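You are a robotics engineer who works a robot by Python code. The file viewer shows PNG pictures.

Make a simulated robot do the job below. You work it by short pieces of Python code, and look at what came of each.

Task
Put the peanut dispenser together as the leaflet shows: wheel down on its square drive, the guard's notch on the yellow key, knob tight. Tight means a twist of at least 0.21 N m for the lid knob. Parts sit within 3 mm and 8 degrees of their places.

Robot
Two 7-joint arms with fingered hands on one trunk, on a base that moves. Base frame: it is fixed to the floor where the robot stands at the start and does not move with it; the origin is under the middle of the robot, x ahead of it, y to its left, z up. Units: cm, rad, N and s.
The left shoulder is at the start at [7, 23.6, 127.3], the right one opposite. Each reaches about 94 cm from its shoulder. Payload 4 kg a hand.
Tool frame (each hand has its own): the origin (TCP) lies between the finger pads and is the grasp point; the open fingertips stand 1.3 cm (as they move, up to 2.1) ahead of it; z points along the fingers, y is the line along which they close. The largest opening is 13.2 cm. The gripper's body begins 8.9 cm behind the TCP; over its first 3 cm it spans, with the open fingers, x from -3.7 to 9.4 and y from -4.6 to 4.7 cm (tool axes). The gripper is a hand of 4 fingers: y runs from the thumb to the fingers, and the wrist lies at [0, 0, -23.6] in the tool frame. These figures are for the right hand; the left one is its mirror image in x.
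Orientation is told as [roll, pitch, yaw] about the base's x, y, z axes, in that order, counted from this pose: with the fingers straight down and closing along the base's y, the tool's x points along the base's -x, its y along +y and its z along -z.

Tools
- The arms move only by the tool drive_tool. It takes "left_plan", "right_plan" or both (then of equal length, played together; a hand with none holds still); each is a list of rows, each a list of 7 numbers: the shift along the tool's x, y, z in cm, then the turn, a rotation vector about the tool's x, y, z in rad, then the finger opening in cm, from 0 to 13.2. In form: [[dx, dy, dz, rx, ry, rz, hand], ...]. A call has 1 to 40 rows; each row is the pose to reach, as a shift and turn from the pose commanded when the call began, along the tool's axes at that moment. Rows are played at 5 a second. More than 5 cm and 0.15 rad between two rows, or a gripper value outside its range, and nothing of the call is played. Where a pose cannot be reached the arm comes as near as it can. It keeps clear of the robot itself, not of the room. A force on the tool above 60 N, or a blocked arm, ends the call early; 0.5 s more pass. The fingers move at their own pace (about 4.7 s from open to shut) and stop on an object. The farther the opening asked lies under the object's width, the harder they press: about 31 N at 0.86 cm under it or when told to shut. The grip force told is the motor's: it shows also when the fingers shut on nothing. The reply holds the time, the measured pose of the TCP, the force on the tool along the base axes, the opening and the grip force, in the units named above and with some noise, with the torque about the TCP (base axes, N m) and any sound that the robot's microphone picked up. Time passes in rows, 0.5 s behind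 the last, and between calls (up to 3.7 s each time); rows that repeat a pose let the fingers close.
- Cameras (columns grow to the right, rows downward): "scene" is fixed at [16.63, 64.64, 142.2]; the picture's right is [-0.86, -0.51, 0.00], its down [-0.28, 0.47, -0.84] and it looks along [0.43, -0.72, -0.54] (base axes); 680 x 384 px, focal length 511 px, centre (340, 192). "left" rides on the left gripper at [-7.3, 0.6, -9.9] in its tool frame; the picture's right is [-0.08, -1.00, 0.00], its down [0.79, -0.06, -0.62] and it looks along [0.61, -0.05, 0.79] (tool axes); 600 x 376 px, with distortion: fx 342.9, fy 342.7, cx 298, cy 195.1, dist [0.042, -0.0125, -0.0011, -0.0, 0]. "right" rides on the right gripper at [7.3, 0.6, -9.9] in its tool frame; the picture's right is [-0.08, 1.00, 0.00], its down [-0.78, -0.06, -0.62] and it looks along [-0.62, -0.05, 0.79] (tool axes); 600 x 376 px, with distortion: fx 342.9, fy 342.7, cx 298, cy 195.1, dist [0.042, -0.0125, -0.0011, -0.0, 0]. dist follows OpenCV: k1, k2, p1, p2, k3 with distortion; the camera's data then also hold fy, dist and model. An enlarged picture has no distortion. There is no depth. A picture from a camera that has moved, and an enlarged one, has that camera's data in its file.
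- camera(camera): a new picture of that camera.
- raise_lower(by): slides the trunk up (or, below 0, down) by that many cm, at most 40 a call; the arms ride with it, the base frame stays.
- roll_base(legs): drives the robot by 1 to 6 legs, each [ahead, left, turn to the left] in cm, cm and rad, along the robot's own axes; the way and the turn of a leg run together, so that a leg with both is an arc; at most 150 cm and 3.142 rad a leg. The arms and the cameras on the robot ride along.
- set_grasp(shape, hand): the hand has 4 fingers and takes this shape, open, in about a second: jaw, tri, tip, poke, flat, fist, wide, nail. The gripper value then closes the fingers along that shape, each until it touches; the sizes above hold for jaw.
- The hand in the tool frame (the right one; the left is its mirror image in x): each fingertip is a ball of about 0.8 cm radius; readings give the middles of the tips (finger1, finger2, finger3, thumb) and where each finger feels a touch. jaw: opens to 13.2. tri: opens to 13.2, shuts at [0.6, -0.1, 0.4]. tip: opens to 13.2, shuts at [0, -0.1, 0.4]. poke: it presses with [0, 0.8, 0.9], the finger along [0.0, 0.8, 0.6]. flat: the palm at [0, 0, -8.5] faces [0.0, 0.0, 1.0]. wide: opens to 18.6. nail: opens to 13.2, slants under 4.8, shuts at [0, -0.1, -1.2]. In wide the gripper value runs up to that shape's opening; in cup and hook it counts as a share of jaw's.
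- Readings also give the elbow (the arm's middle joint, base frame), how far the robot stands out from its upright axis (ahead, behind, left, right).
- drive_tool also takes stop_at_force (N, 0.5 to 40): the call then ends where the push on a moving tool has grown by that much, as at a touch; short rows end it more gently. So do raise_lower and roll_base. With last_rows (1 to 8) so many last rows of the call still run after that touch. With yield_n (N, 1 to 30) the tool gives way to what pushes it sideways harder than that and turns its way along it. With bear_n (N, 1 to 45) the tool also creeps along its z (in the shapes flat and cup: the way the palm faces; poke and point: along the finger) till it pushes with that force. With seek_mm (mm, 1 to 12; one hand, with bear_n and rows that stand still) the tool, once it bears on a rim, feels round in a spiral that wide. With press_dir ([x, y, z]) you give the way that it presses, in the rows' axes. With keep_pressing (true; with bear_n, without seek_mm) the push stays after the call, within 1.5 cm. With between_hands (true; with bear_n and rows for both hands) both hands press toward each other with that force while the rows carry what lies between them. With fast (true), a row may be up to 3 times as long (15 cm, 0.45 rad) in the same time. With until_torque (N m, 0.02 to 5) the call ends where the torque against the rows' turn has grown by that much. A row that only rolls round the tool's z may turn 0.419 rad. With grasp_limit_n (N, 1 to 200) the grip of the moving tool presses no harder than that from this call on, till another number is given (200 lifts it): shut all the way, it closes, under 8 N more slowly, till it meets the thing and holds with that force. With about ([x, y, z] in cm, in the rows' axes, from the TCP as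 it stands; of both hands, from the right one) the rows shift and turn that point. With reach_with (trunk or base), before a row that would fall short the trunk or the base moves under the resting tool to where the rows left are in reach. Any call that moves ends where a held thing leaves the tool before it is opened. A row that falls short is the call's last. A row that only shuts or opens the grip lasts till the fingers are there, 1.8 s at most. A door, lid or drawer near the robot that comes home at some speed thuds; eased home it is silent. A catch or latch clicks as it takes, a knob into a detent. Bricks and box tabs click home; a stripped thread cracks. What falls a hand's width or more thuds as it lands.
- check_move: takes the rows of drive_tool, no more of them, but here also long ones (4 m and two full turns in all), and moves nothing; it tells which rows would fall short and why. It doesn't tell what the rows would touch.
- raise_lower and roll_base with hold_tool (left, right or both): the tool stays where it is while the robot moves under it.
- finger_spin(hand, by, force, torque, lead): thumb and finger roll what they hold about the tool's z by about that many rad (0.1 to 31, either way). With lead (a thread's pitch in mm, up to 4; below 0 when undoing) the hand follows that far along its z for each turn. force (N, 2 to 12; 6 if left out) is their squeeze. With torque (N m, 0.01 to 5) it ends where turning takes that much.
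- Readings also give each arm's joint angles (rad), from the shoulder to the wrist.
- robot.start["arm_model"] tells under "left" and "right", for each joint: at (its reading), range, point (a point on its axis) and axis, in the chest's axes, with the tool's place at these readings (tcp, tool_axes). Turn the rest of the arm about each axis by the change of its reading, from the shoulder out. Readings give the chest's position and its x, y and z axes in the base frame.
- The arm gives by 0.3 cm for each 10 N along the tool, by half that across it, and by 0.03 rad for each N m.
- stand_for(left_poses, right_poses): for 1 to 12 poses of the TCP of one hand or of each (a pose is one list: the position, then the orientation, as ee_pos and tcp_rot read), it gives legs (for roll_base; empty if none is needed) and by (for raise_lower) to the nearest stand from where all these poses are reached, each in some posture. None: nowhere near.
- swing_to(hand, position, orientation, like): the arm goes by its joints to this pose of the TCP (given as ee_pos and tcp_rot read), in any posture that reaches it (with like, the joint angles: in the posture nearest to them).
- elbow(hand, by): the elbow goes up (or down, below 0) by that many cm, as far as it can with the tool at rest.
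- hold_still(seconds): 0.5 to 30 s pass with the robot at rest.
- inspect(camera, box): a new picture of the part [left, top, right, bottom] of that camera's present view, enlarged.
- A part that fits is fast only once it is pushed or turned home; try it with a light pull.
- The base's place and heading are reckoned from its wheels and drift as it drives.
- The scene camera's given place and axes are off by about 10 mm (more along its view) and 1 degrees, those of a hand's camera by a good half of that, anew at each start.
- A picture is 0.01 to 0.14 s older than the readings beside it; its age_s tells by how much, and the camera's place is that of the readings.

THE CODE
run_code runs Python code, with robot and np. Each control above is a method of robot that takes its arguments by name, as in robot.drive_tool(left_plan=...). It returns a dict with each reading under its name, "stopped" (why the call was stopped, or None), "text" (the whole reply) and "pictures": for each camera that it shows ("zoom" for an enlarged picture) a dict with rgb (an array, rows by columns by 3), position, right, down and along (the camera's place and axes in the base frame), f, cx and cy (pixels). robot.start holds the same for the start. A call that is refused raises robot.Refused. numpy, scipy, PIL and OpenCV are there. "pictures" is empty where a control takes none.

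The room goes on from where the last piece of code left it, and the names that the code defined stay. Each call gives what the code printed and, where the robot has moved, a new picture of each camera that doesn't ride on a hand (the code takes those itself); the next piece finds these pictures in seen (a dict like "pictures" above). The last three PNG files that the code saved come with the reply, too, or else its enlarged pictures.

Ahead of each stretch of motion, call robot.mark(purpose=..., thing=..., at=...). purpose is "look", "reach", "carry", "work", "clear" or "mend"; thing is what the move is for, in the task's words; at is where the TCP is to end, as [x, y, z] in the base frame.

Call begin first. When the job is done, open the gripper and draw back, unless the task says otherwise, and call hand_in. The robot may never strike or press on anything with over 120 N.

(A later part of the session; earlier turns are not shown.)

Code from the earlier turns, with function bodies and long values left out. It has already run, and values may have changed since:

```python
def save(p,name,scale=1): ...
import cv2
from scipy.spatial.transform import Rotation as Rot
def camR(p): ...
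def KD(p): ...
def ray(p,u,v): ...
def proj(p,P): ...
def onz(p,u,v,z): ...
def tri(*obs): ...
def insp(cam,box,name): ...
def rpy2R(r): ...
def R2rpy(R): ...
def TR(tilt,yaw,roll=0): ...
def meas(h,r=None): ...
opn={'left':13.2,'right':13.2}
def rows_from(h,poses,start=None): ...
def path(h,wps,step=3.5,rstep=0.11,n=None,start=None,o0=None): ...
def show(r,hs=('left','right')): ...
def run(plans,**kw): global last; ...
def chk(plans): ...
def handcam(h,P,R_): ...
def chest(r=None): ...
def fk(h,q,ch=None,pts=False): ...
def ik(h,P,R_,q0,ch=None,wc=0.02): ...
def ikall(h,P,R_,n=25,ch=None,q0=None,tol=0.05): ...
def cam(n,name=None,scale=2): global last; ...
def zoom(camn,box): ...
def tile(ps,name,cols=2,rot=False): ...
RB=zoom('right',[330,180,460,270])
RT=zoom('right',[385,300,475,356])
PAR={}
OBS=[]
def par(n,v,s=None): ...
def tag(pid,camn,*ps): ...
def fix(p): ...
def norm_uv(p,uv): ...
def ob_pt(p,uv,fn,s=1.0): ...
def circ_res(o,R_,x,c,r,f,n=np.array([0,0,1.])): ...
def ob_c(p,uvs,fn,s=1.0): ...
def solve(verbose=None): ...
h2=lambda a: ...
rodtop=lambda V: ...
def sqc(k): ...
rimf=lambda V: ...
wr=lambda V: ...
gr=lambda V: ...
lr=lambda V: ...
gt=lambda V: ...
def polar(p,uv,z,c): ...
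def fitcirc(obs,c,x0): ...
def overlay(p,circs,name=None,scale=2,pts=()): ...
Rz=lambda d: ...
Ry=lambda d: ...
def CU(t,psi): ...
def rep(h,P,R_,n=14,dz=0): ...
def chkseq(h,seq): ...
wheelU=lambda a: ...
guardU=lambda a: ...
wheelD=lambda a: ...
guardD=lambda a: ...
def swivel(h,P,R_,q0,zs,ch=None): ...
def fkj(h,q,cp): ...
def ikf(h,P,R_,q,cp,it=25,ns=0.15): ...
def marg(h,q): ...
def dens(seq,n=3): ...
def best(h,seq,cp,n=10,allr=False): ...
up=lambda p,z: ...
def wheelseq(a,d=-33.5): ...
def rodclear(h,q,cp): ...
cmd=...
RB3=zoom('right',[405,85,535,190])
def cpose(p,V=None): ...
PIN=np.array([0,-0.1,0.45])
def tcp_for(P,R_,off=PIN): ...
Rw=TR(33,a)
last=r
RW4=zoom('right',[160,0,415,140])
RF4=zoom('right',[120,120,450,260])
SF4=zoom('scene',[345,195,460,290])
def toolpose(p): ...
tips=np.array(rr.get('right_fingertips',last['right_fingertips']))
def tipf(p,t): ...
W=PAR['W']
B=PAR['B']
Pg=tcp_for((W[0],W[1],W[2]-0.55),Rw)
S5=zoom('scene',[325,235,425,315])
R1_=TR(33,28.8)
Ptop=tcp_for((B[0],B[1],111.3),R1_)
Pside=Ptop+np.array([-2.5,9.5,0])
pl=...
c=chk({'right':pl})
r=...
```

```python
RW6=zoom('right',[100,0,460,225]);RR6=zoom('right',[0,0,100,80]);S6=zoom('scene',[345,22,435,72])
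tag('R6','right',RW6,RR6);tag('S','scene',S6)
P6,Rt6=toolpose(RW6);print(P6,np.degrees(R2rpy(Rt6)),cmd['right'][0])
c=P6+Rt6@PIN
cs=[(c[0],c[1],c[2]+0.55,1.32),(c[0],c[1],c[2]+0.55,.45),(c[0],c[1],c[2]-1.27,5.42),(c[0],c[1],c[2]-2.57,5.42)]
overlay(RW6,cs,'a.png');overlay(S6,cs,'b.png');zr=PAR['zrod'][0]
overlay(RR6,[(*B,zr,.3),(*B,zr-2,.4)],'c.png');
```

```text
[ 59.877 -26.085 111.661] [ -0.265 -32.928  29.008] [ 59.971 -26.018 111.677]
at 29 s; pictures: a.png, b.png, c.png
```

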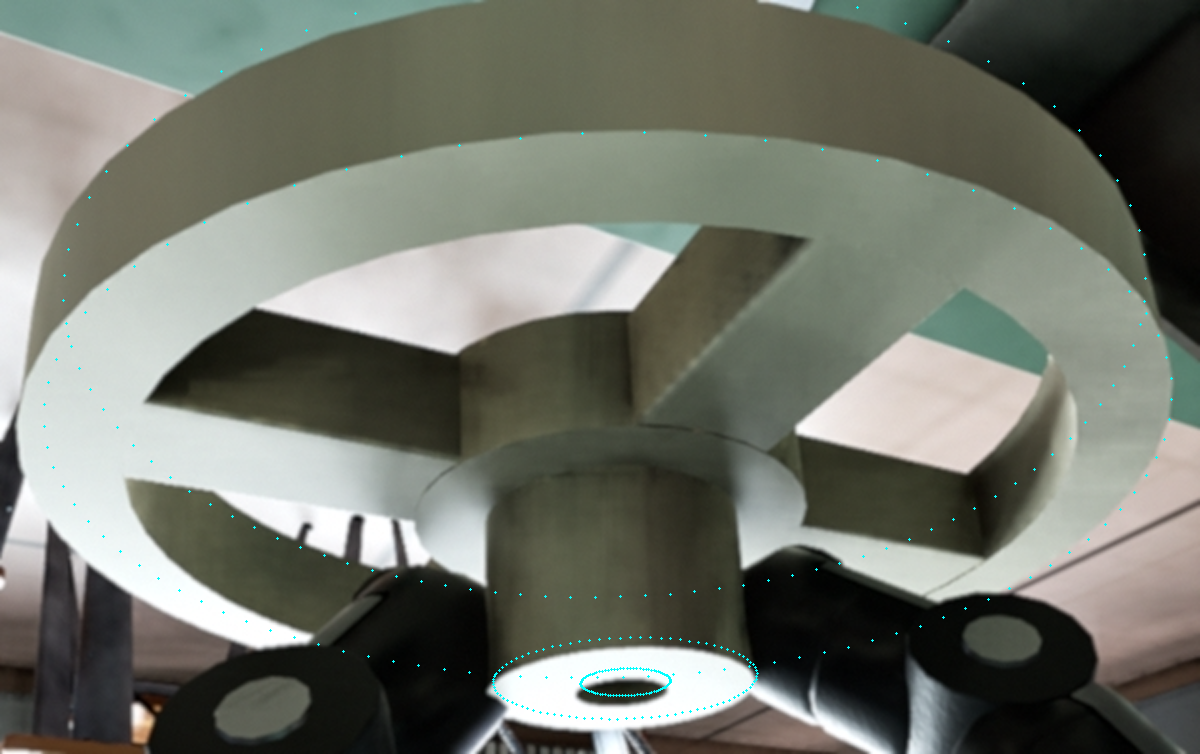

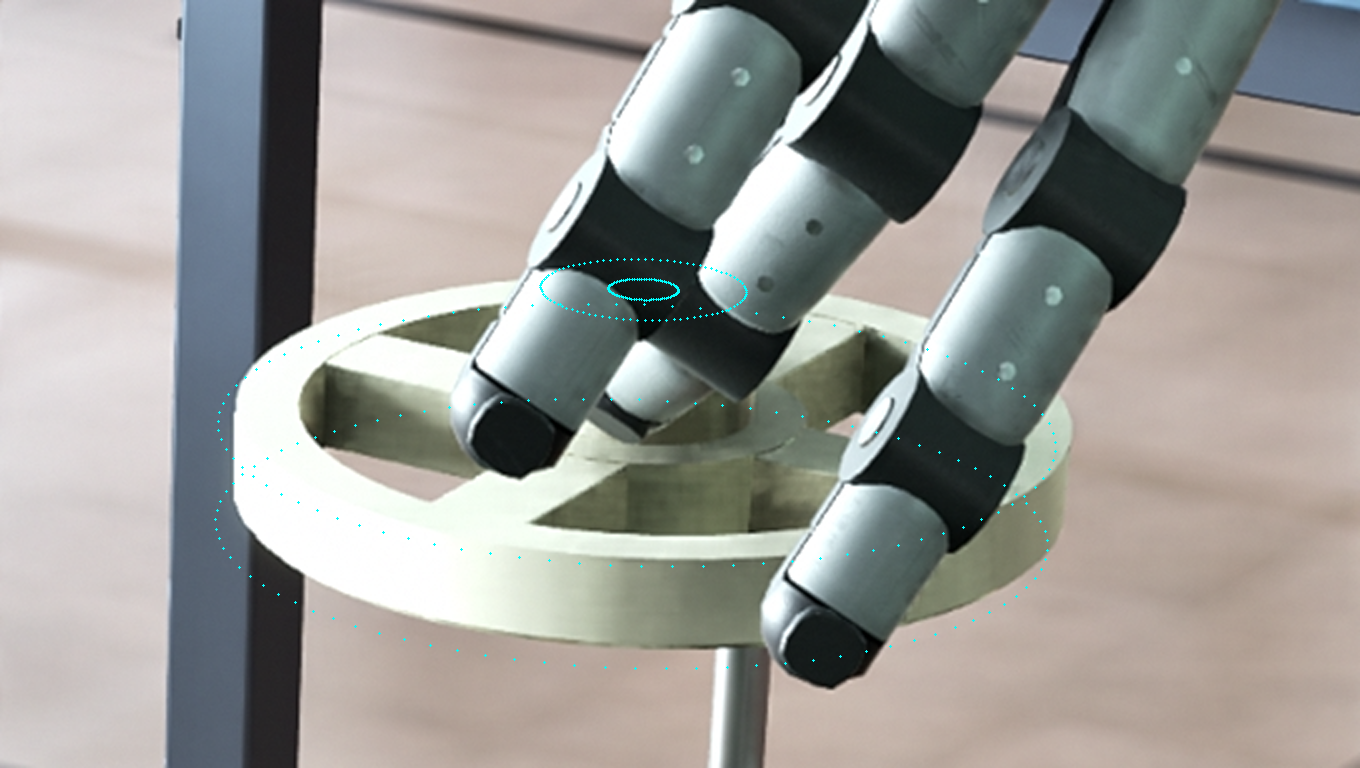

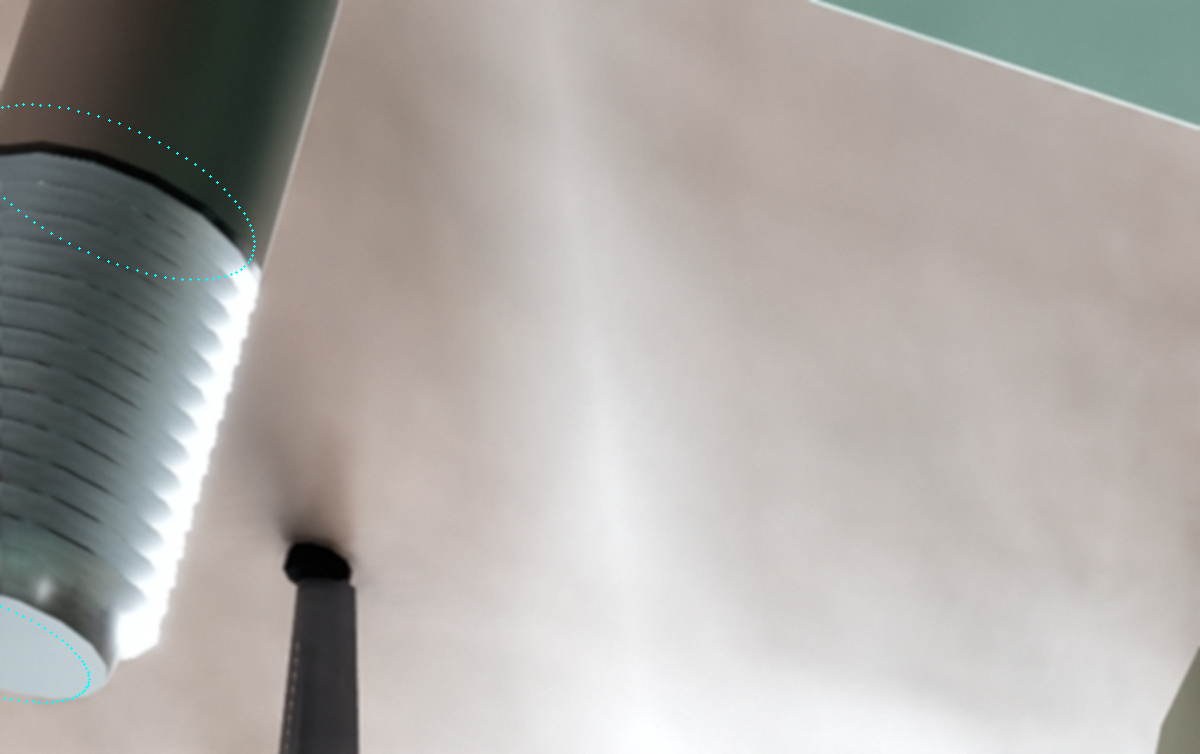

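```python
def body(V,n):
    b=V[n];return b[:3],cv2.Rodrigues(np.array([b[3],b[4],0.]))[0]@Rz(np.degrees(b[5]))
def ob_bc(p,uvs,n,fn,s=1.0):
    x=norm_uv(p,uvs)
    def f(V):
        o,R_=cpose(p,V);c,Rb=body(V,n);dz,r_=fn(V);return circ_res(o,R_,x,c+Rb[:,2]*dz,r_,p['f'],Rb[:,2])/s
    OBS.append(f)
def bpt(n,fn):
    def f(V):
        c,Rb=body(V,n);return c+Rb@np.array(fn(V))
    return f
def pol(r_,a,z): return [r_*np.cos(np.radians(a)),r_*np.sin(np.radians(a)),z]
par('hW6',[c[0],c[1],c[2]+.6,0,0,-0.05])
dzW=lambda V:V['Wr'][0]-V['W'][2]
ob_pt(RW6,h2((623,691)),bpt('hW6',lambda V:[0,0,0]))
ob_bc(RW6,h2([(491,690),(757,686),(625,647),(620,730)]),'hW6',lambda V:(0,V['Wr'][2]),1.5)
ob_bc(RW6,h2([(19,430),(100,283),(300,184),(620,130),(900,160),(1080,241),(1171,385),(1100,533),(100,565)]),'hW6',lambda V:(dzW(V),V['Wr'][1]),1.5)
ob_bc(RW6,h2([(193,97),(330,34),(940,42),(1020,90)]),'hW6',lambda V:(dzW(V)-1.3,V['Wr'][1]),4)
for uv,an in(((144,402),-98.8),((124,478),-81.2),((985,557),98.8),((964,287),171.2),((812,238),188.8)): ob_pt(RW6,h2(uv),bpt('hW6',lambda V,an=an:pol(4.6,an,dzW(V))),1.5)
ob_bc(S6,h2([(233,418),(300,330),(450,288),(850,299),(1073,432),(1030,490),(700,559),(550,553)]),'hW6',lambda V:(dzW(V),V['Wr'][1]),1.2)
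for uv,an in(((326,363),8.8),((374,335),-8.8),((429,501),81.2),((530,524),98.8)): ob_pt(S6,h2(uv),bpt('hW6',lambda V,an=an:pol(4.6,an,dzW(V))),1.5)
par('rtip',[0.31],[0.02])
ob_c(RR6,h2([(0,596),(60,620),(108,672),(60,699),(5,692)]),lambda V:[*V['B'],V['zrod'][0],V['rtip'][0]],2)
ob_c(RT,[(279,296),(322,292),(300,283),(300,305)],lambda V:[*V['B'],V['zrod'][0],V['rtip'][0]],1)
solve(['m_','z','B','sq','hW','p_R6','rt'])
def truetool(p):
    return tipf(p,[0,0,0])(PAR),np.array([tipf(p,e)(PAR)-tipf(p,[0,0,0])(PAR) for e in np.eye(3)]).T
Pt,Rt=truetool(RW6);cw,Rb=body(PAR,'hW6');print(Pt,np.degrees(R2rpy(Rt)),'in tool',Rt.T@(cw-Pt),'tilt,yaw',np.degrees(PAR['hW6'][3:]))
B=PAR['B'];zk=PAR['rim'][0]-0.87
print('key',[polar(RB,h2(uv),zk,B) for uv in[(597,131),(651,131)]],[polar(RB3,h2(uv),zk,B) for uv in[(646,149),(692,149)]])
```

```text
rms per obs [0.3, 0.0, 0.5, 1.0, 0.3, 0.7, 0.9, 1.1, 0.7, 1.4, 0.2, 0.2, 0.7, 1.1, 1.4, 0.8, 0.4, 0.2, 0.0, 0.2, 1.0, 0.7, 0.0, 0.3, 0.1, 0.2, 0.2, 0.4, 0.6, 0.2, 1.0, 0.5, 0.1, 0.4, 0.3, 0.3, 0.4, 0.2, 0.2, 0.2, 0.1, 0.5, 1.0, 0.4, 0.2, 0.5, 0.4, 0.1, 0.5, 0.4, 0.1, 0.1, 0.3, 0.1, 0.8, 0.6, 0.4, 0.5, 0.3, 0.1, 0.3, 0.5, 0.6, 0.9, 1.8, 0.5, 1.3, 0.9, 0.5, 0.6, 0.6, 0.8, 0.9, 0.3, 1.1, 0.3, 0.2]
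m_scene [-0.06   0.083  1.348  0.005  0.003  0.008] +- [0.183 0.157 0.158 0.002 0.002 0.001]
m_left [-0.143  0.068 -0.473 -0.001  0.001 -0.007] +- [0.134 0.141 0.118 0.002 0.002 0.002]
m_right [ 0.111 -0.357  0.859 -0.008 -0.009  0.   ] +- [0.048 0.05  0.064 0.002 0.002 0.002]
zt [77.899] +- [0.125]
B [ 62.73  -35.461] +- [0.084 0.077]
zrod [107.358] +- [0.07]
sq [89.041  1.588 -0.042] +- [0.081 0.019 0.014]
p_R6 [ 0.001  0.005 -0.027 -0.    -0.     0.   ] +- [0.051 0.048 0.05  0.002 0.002 0.002]
hW6 [ 59.967 -26.159 112.01   -0.022  -0.012  -0.041] +- [0.07  0.071 0.065 0.003 0.003 0.004]
rtip [0.314] +- [0.008]
[ 59.852 -26.09  111.672] [ -0.281 -32.911  29.051] in tool [-0.241 -0.118 -0.247] tilt,yaw [-1.234 -0.668 -2.354]
key [(5.55, -179.3), (5.53, 171.9)] [(5.54, -179.3), (5.53, 171.3)]
at 29 s; pictures: none, as the robot has not moved
```

```python
hold_p=Rt.T@(cw-Pt);hold_R=Rt.T@Rb
def place(P,yaw):
    R_=Rz(yaw)@hold_R.T;return np.array(P,float)-R_@hold_p,R_
def now(h='right'):
    p=cam(h);p['cam']=h;return toolpose(p)
def where():
    P,R_=now();c=P+R_@hold_p;Rb=R_@hold_R;print('part',c,'off rod',c[:2]-PAR['B'],'rpy',Rot.from_matrix(Rb).as_euler('xyz',degrees=True));return c,Rb
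zr=PAR['zrod'][0]
P,R_=place((*B,zr+3.1+0.7),-3.5)
pl=path('right',[(P+[-.4,1.5,0.6],R_,1.2),(P,R_,1.2)],step=1.8)
r=run({'right':pl});c,Rb=where()
S7=zoom('scene',[349,15,439,65]);tag('S','scene',S7)
overlay(S7,[(c[0],c[1],c[2]-1.82,5.42),(c[0],c[1],c[2]-3.05,5.42),(*B,zr-2,.4)],'a.png');R7=cam('right','r.png',1)
```

```text
t 30.6 stopped: None
  right [62.52, -35.46, 110.8] [  1.5 -32.8  26.8] F [0.0, -0.4, -0.6] T [0.02, -0.01, -0.02] open 2.11 grip 15.2
  | right_touch: [-, [0.06, 1.17, 0.4], -, [0.09, -1.43, 0.19]]
  | right joints allow a turn about the tool's z of: [2.443, -3.491]
part [ 62.588 -35.703 110.953] off rod [-0.142 -0.243] rpy [ 0.034  0.348 -3.638]
at 31 s; pictures: scene, a.png, r.png
```

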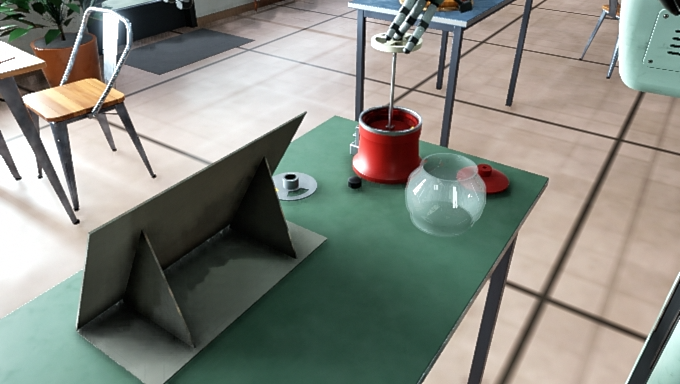

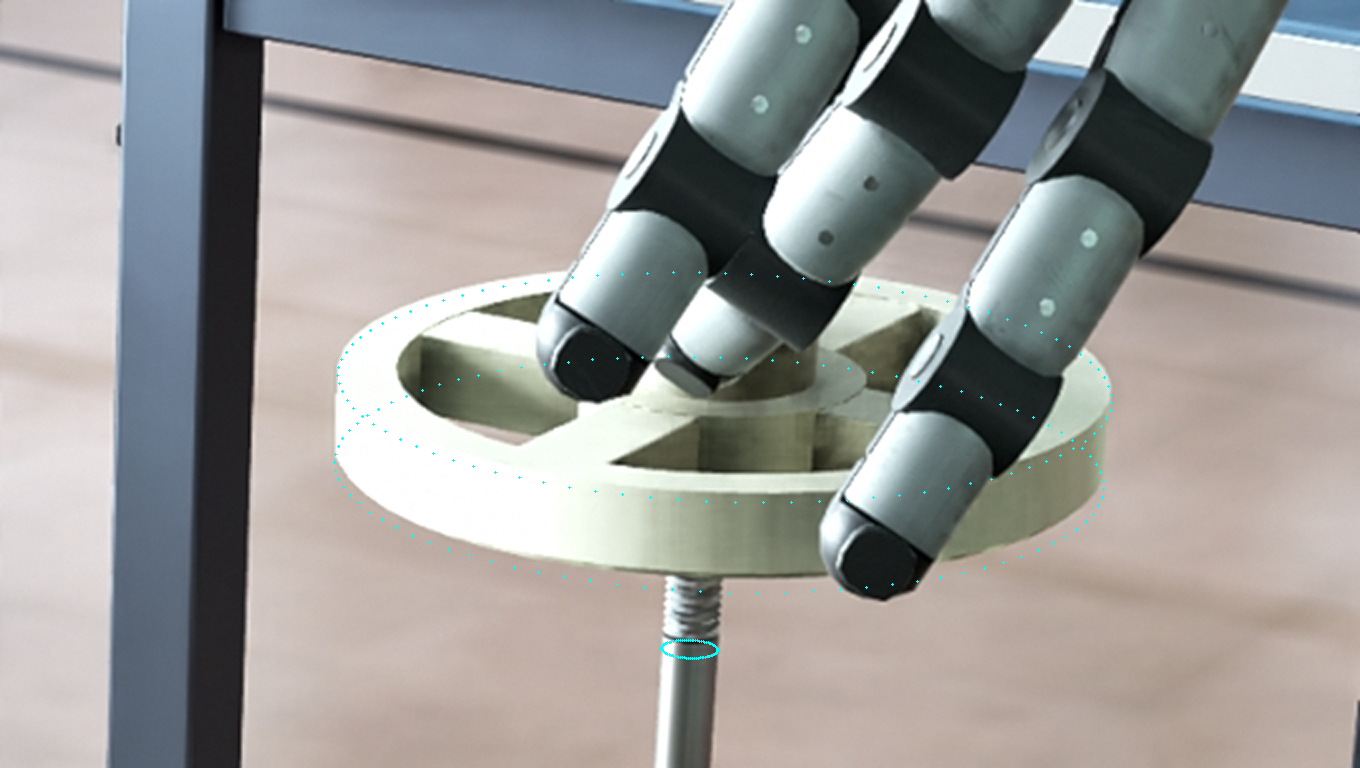

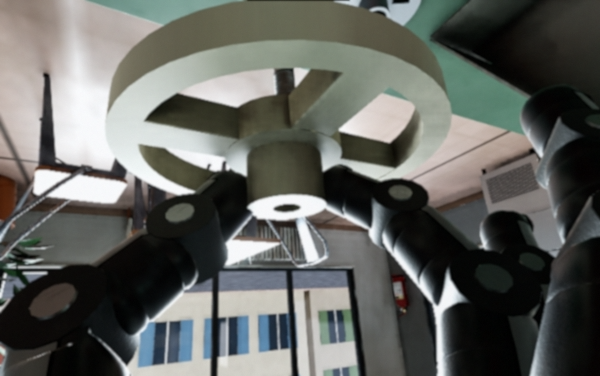

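```python
RR7=zoom('right',[200,50,370,230]);tag('R7','right',RR7)
overlay(RR7,[(*B,zr-k,.4) for k in(0.5,1.2,2,2.8)]+[(*c,1.32),(*c,.45)],'a.png',3);
RR7b=zoom('right',[240,55,330,111]);tag('R7','right',RR7b)
overlay(RR7b,[(*B,zr-k,.4) for k in(0.5,1.2,2,2.8)],'b.png',2);
print(toolpose(RR7)[0],cmd['right'][0])
```

```text
[ 62.468 -35.624 110.618] [ 62.612 -35.382 110.822]
at 31 s; pictures: a.png, b.png
```

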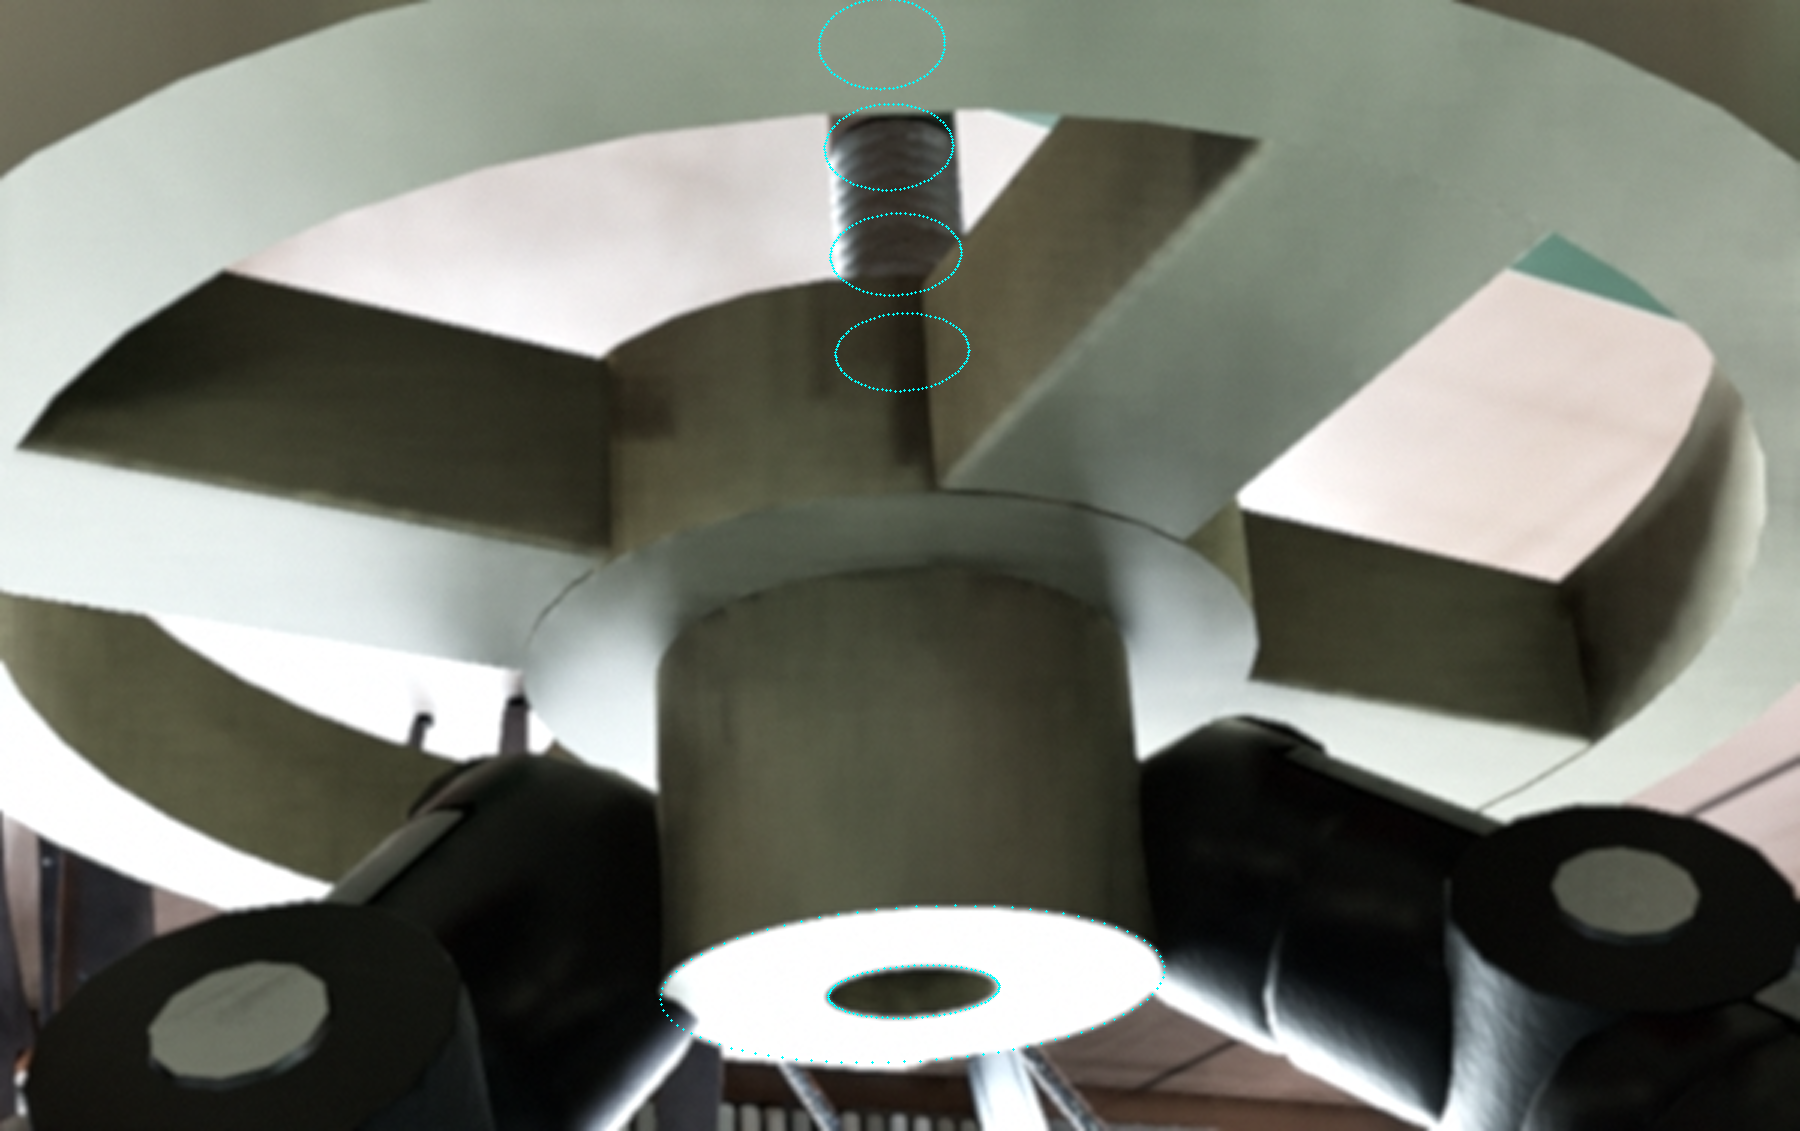

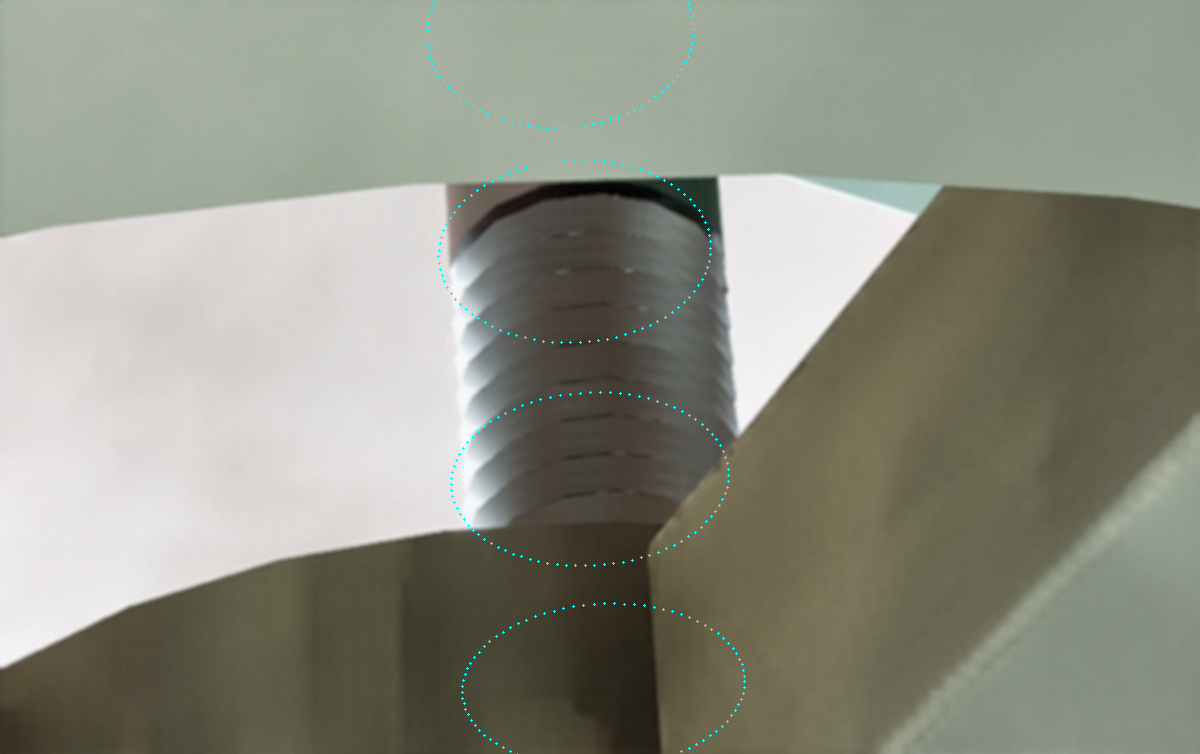

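```python
def rel(ds,o=None,h='right',dR=None):
    p,R_=cmd[h];return [(p+np.array(d,float),R_ if dR is None else dR@R_,opn[h] if o is None else o) for d in ds]
cx,cy=0.13,0.26
r=run({'right':rel([(cx,cy,-z) for z in(0.15,0.4,0.7,1.0,1.3,1.6,1.9,2.3,2.7,3.1,3.6,4.1,4.6)])},stop_at_force=3);c,Rb=where()
R8=cam('right','r.png');S8=zoom('scene',[335,20,455,140]);save(S8,'a.png')
```

```text
t 33.8 stopped: stopped in row 13 (right hand): the force on the tool changed by as much as was asked; the commanded pose now lies on the row's line, as far along as the tool got
  right [62.77, -35.23, 106.88] [  1.5 -32.7  26.8] F [0.0, -0.5, -0.7] T [-0.02, -0.02, 0.02] open 2.19 grip 15.1
  | right_touch: [-, [0.16, 1.16, 0.4], -, [0.07, -1.43, 0.29]]
  | right joints allow a turn about the tool's z of: [2.618, -3.491]
  | stopped in row 13 (right hand): the force on the tool changed by as much as was asked; the commanded pose now lies on the row's line, as far along as the tool got
part [ 62.774 -35.296 107.123] off rod [0.044 0.165] rpy [-0.041  0.308 -3.678]
at 34 s; pictures: scene, r.png, a.png
```

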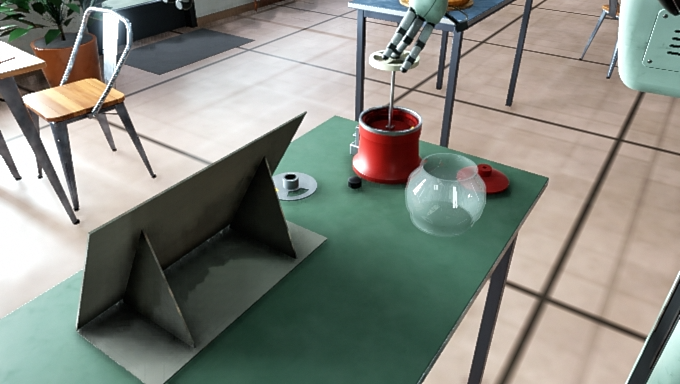

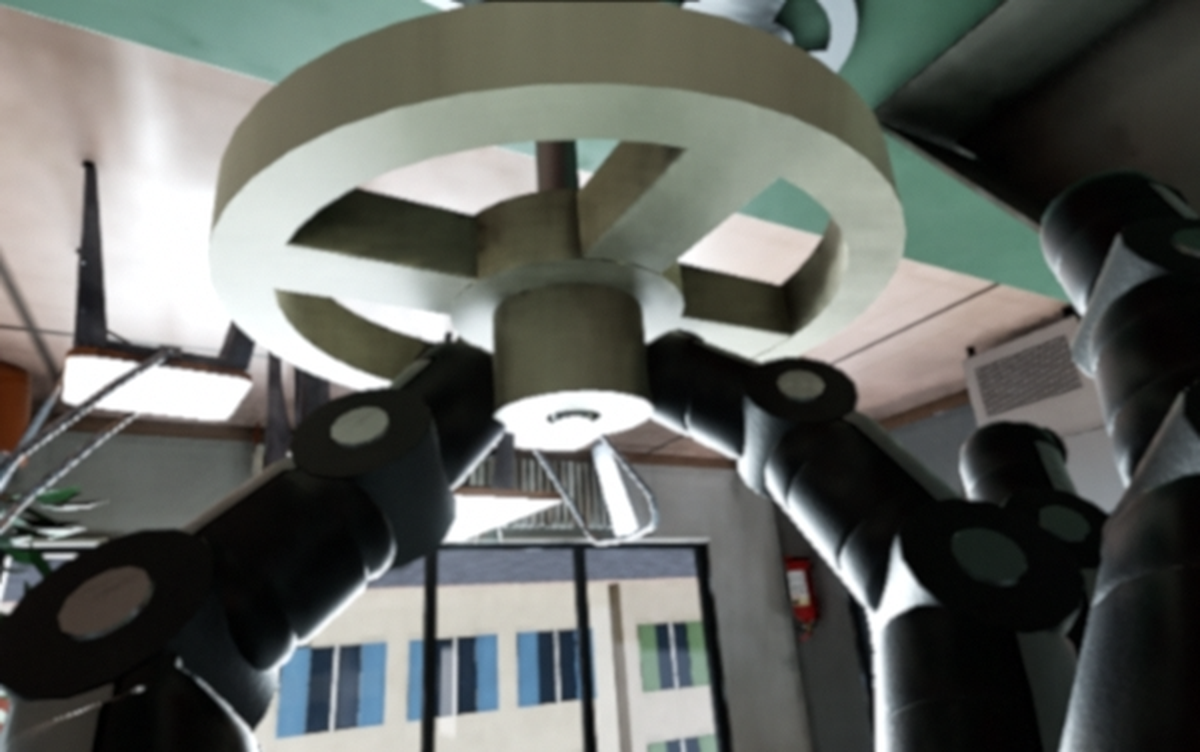

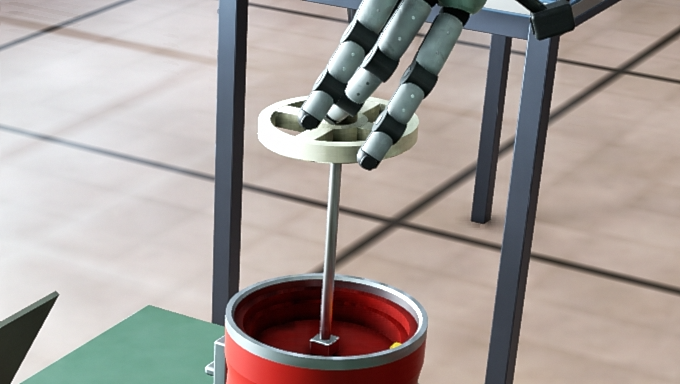

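```python
def run(plans,**kw):
    global last
    a={h+'_plan':rows_from(h,ps) for h,ps in plans.items()}
    r=robot.drive_tool(**a,**kw); last=r
    for h,ps in plans.items():
        opn[h]=ps[-1][2]
        same=all(np.abs(p[1]-cmd[h][1]).max()<1e-6 for p in ps)
        if 'yield_n' in kw: cmd[h]=meas(h,r)
        elif r['stopped']: cmd[h]=(meas(h,r)[0],cmd[h][1] if same else meas(h,r)[1])
        elif 'bear_n' in kw: cmd[h]=(meas(h,r)[0],ps[-1][1])
        else: cmd[h]=(np.array(ps[-1][0],float),ps[-1][1])
    show(r,tuple(plans)); return r
cmd['right']=(cmd['right'][0],place((0,0,0),-3.5)[1])
D=c[2]-93.3
zs=np.r_[0.3,0.8,np.linspace(1.3,D,26)]
r=run({'right':rel([(-0.04,-0.12,-z) for z in zs]+[(-0.04,-0.12,-D)]*2)},stop_at_force=7);c,Rb=where()
R9=cam('right','r.png',1);S9=zoom('scene',[345,95,435,145]);tag('S','scene',S9)
overlay(S9,[(c[0],c[1],c[2]-1.82,5.42),(*B,*PAR['rim'])],'a.png');
```

```text
t 40.5 stopped: None
  right [62.84, -35.19, 93.1] [  1.5 -32.8  26.8] F [0.0, -0.1, -1.0] T [0.0, 0.03, 0.02] open 2.16 grip 15.3
  | left_mean force: [-0.23, 0.14, 0.06]
  | right_mean force: [0.28, 0.42, -0.61]
  | right_touch: [-, [0.11, 1.17, 0.45], -, [0.12, -1.4, 0.21]]
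  | right joints allow a turn about the tool's z of: [2.967, -3.316]
part [ 62.897 -35.381  93.481] off rod [0.167 0.08 ] rpy [-0.04   0.152 -3.701]
at 41 s; pictures: scene, r.png, a.png
```

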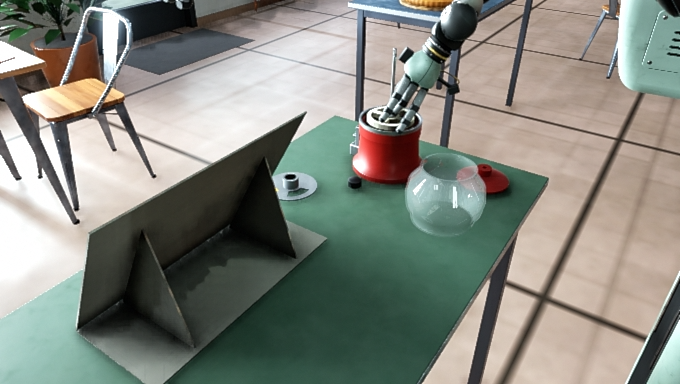

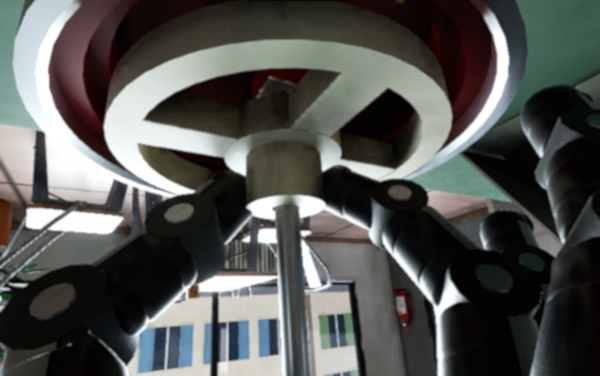

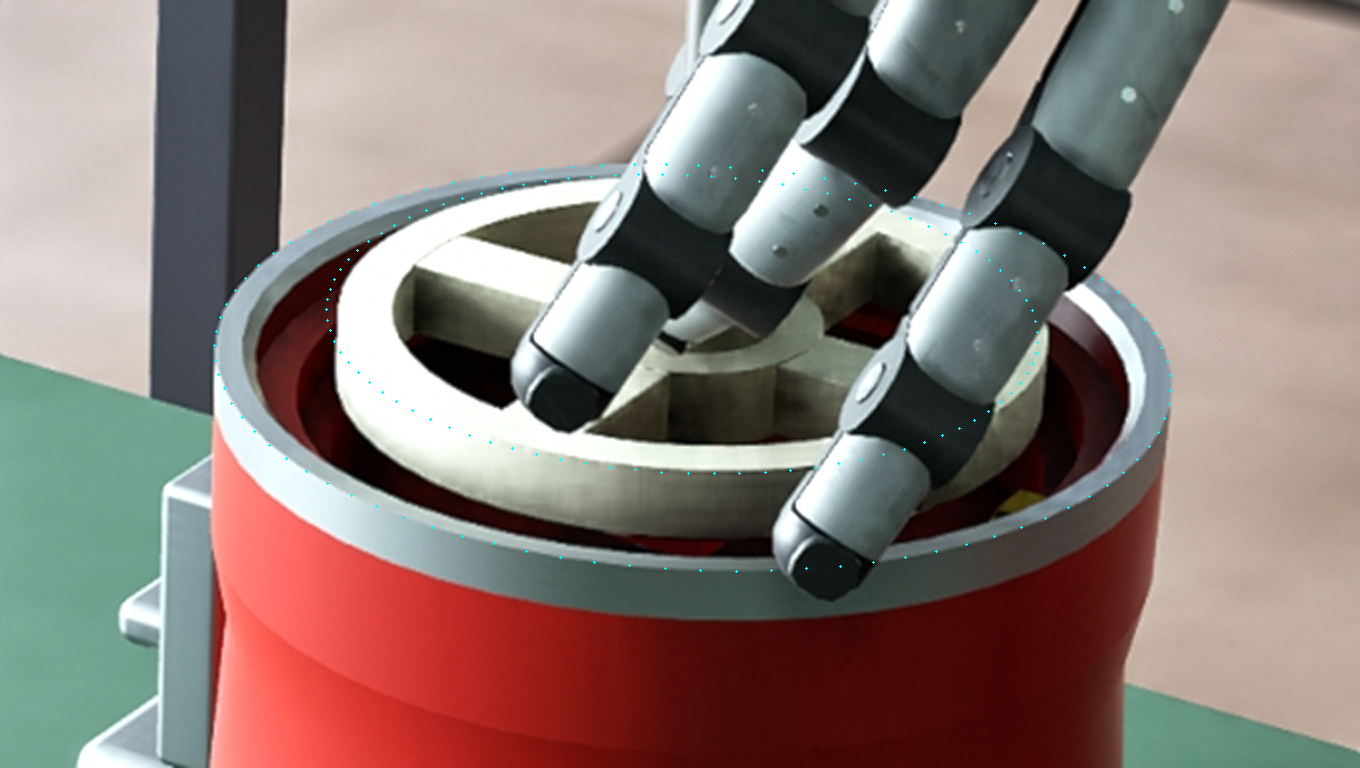

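```python
zs=np.arange(0.25,2.8,0.25)
r=run({'right':rel([(-0.1,-0.02,-z) for z in zs]+[(-0.1,-0.02,-zs[-1])]*2)},stop_at_force=7);c,Rb=where();print(r['right_fingertips'])
R9=cam('right','r.png',2);S9=zoom('scene',[345,95,435,145]);tag('S','scene',S9)
overlay(S9,[(c[0],c[1],c[2]-1.82,5.42),(*B,*PAR['rim'])],'a.png');
```

```text
t 43.3 stopped: None
  right [62.68, -35.29, 90.6] [  1.7 -32.9  26.8] F [-0.9, 0.5, 3.8] T [0.0, -0.02, -0.01] open 2.2 grip 15.1
  | left_mean force: [0.02, 0.12, 0.04]
  | right_mean force: [-0.45, 0.79, 3.59]
  | right_touch: [[2.25, 6.57, -1.62], [0.03, 1.17, 0.34], -, [0.03, -1.38, 0.21]]
  | right joints allow a turn about the tool's z of: [2.967, -3.316]
part [ 62.757 -35.344  90.977] off rod [0.027 0.117] rpy [ 0.07   0.175 -3.595]
[[2.31, 7.94, 0.25], [-0.01, 1.65, 0.48], [-2.27, 7.86, 0.25], [0.07, -1.96, 0.22]]
at 43 s; pictures: scene, r.png, a.png
```

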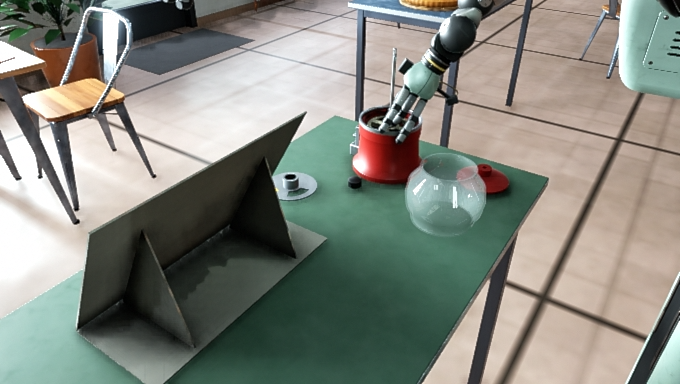

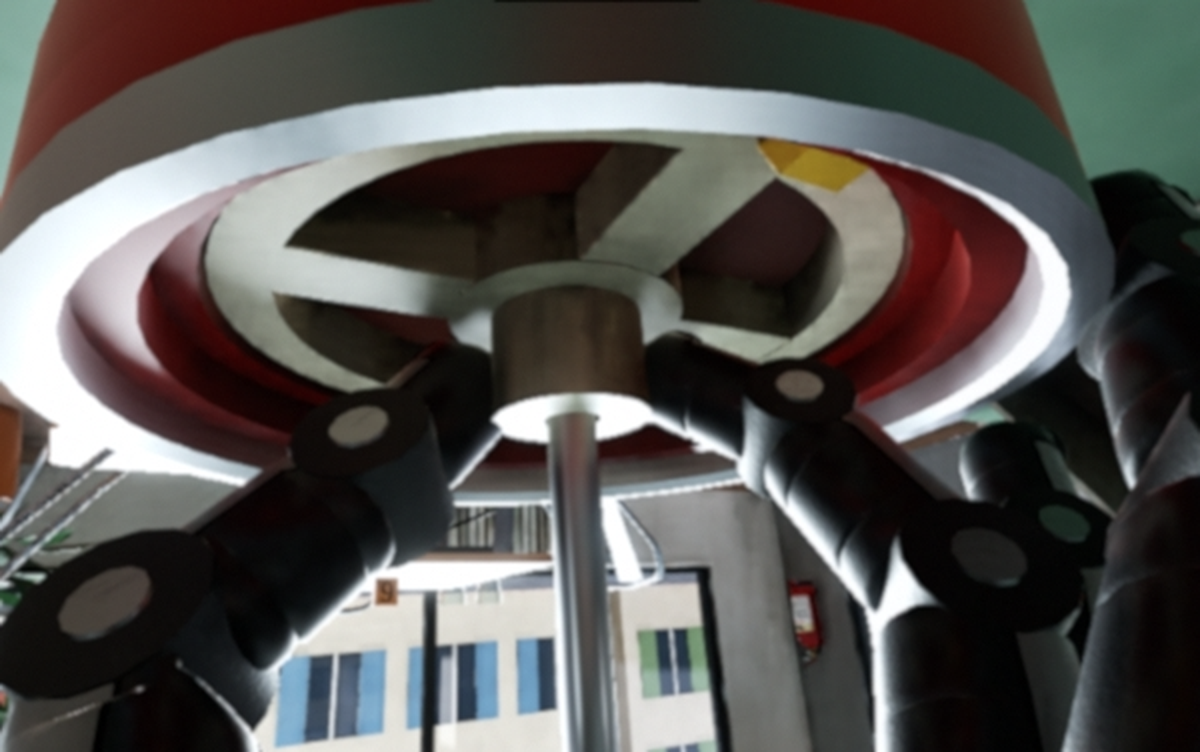

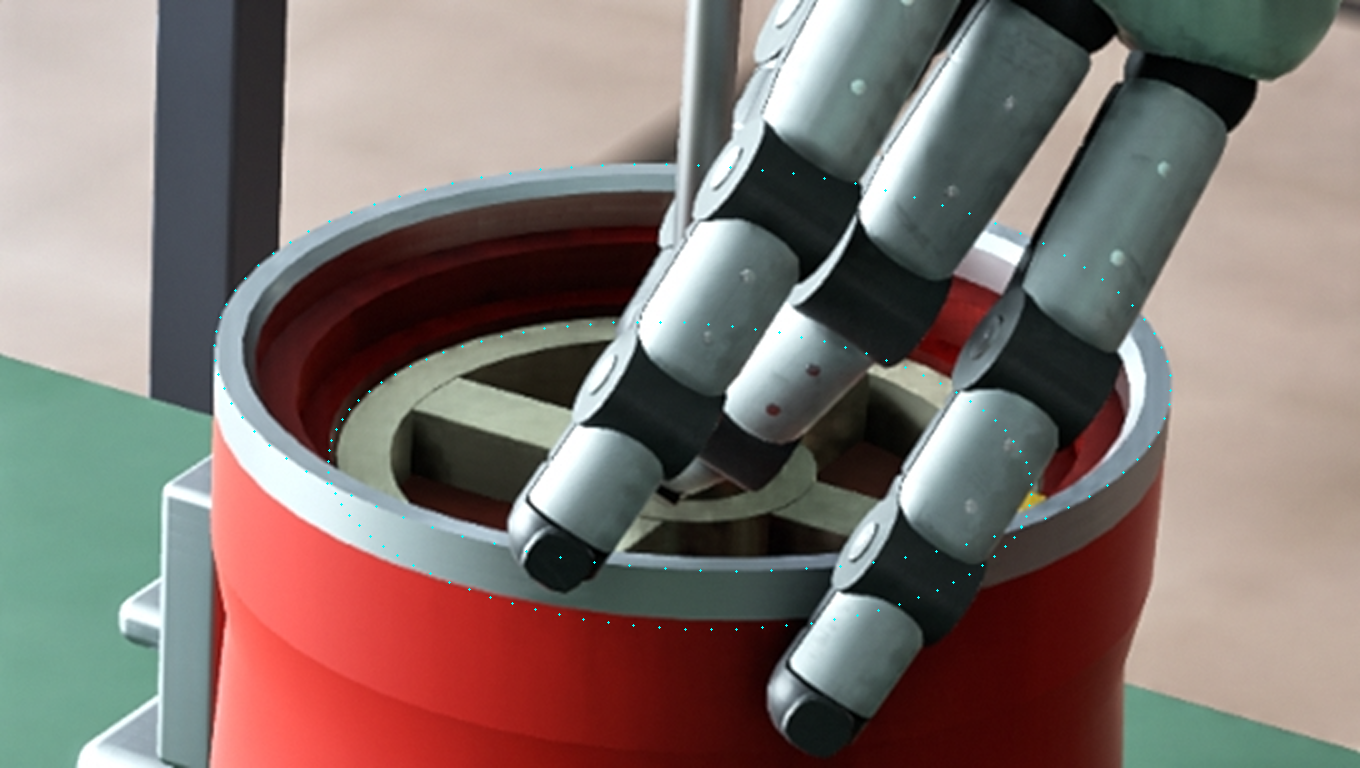

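```python
p0,R0_=cmd['right'];G=PAR['G']
Rg=TR(33,-5);PgG=tcp_for((G[0],G[1],G[2]-0.6),Rg)
preG=PgG+np.array([-2.0,-2.0,6.0])
out=rel([(0,0,0.1)]*3,o=4.6)+path('right',[(p0+[-1.0,-.5,3],R0_,4.8),(p0+[-5.5,-1.5,9],R0_,5.5)],step=2.0,start=(p0+[0,0,.1],R0_),o0=4.6)
go=lambda st:path('right',[((57.3,-28,101),TR(33,15),6.5),((62,-20.5,99.5),TR(33,2),7),((70,-18.5,93),Rg,7),(preG,Rg,7)],step=3.0,start=st,o0=5.5)
c_=chk({'right':out+go(out[-1][:2])})
if 'every row' in c_['text']:
    robot.mark(purpose='clear',thing='wheel',at=[float(x) for x in out[-1][0]])
    r=run({'right':out});print(r['right_fingertips'])
    R10=cam('right','r.png',1);RW10=zoom('right',[130,0,460,200]);tag('R10','right',RW10)
    S10=zoom('scene',[345,95,435,145]);tag('S','scene',S10)
    overlay(S10,[(*B,91.05,1.32),(*B,91.05-1.82,5.42),(*B,*PAR['rim'])],'a.png');overlay(RW10,[(*B,91.05,1.32),(*B,91.05-1.82,5.42),(*B,*PAR['rim'])],'b.png')
```

```text
every row is in reach
right fingertips at the last pose, as now bent (base frame): [[74.4, -9.5, 85.0], [75.9, -15.9, 86.1], [78.2, -10.0, 87.5], [75.4, -19.6, 86.3]]
t 47.7 stopped: None
  right [57.07, -36.67, 99.59] [  1.5 -32.9  26.9] F [0.4, 0.3, -0.2] T [-0.01, 0.02, 0.01] open 5.47 grip 0.1
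  | right joints allow a turn about the tool's z of: [2.793, -3.316]
[[2.28, 10.05, -0.97], [-0.01, 3.46, 0.52], [-2.29, 10.32, -1.25], [0.0, -3.69, 0.3]]
at 48 s; pictures: scene, r.png, a.png, b.png
```

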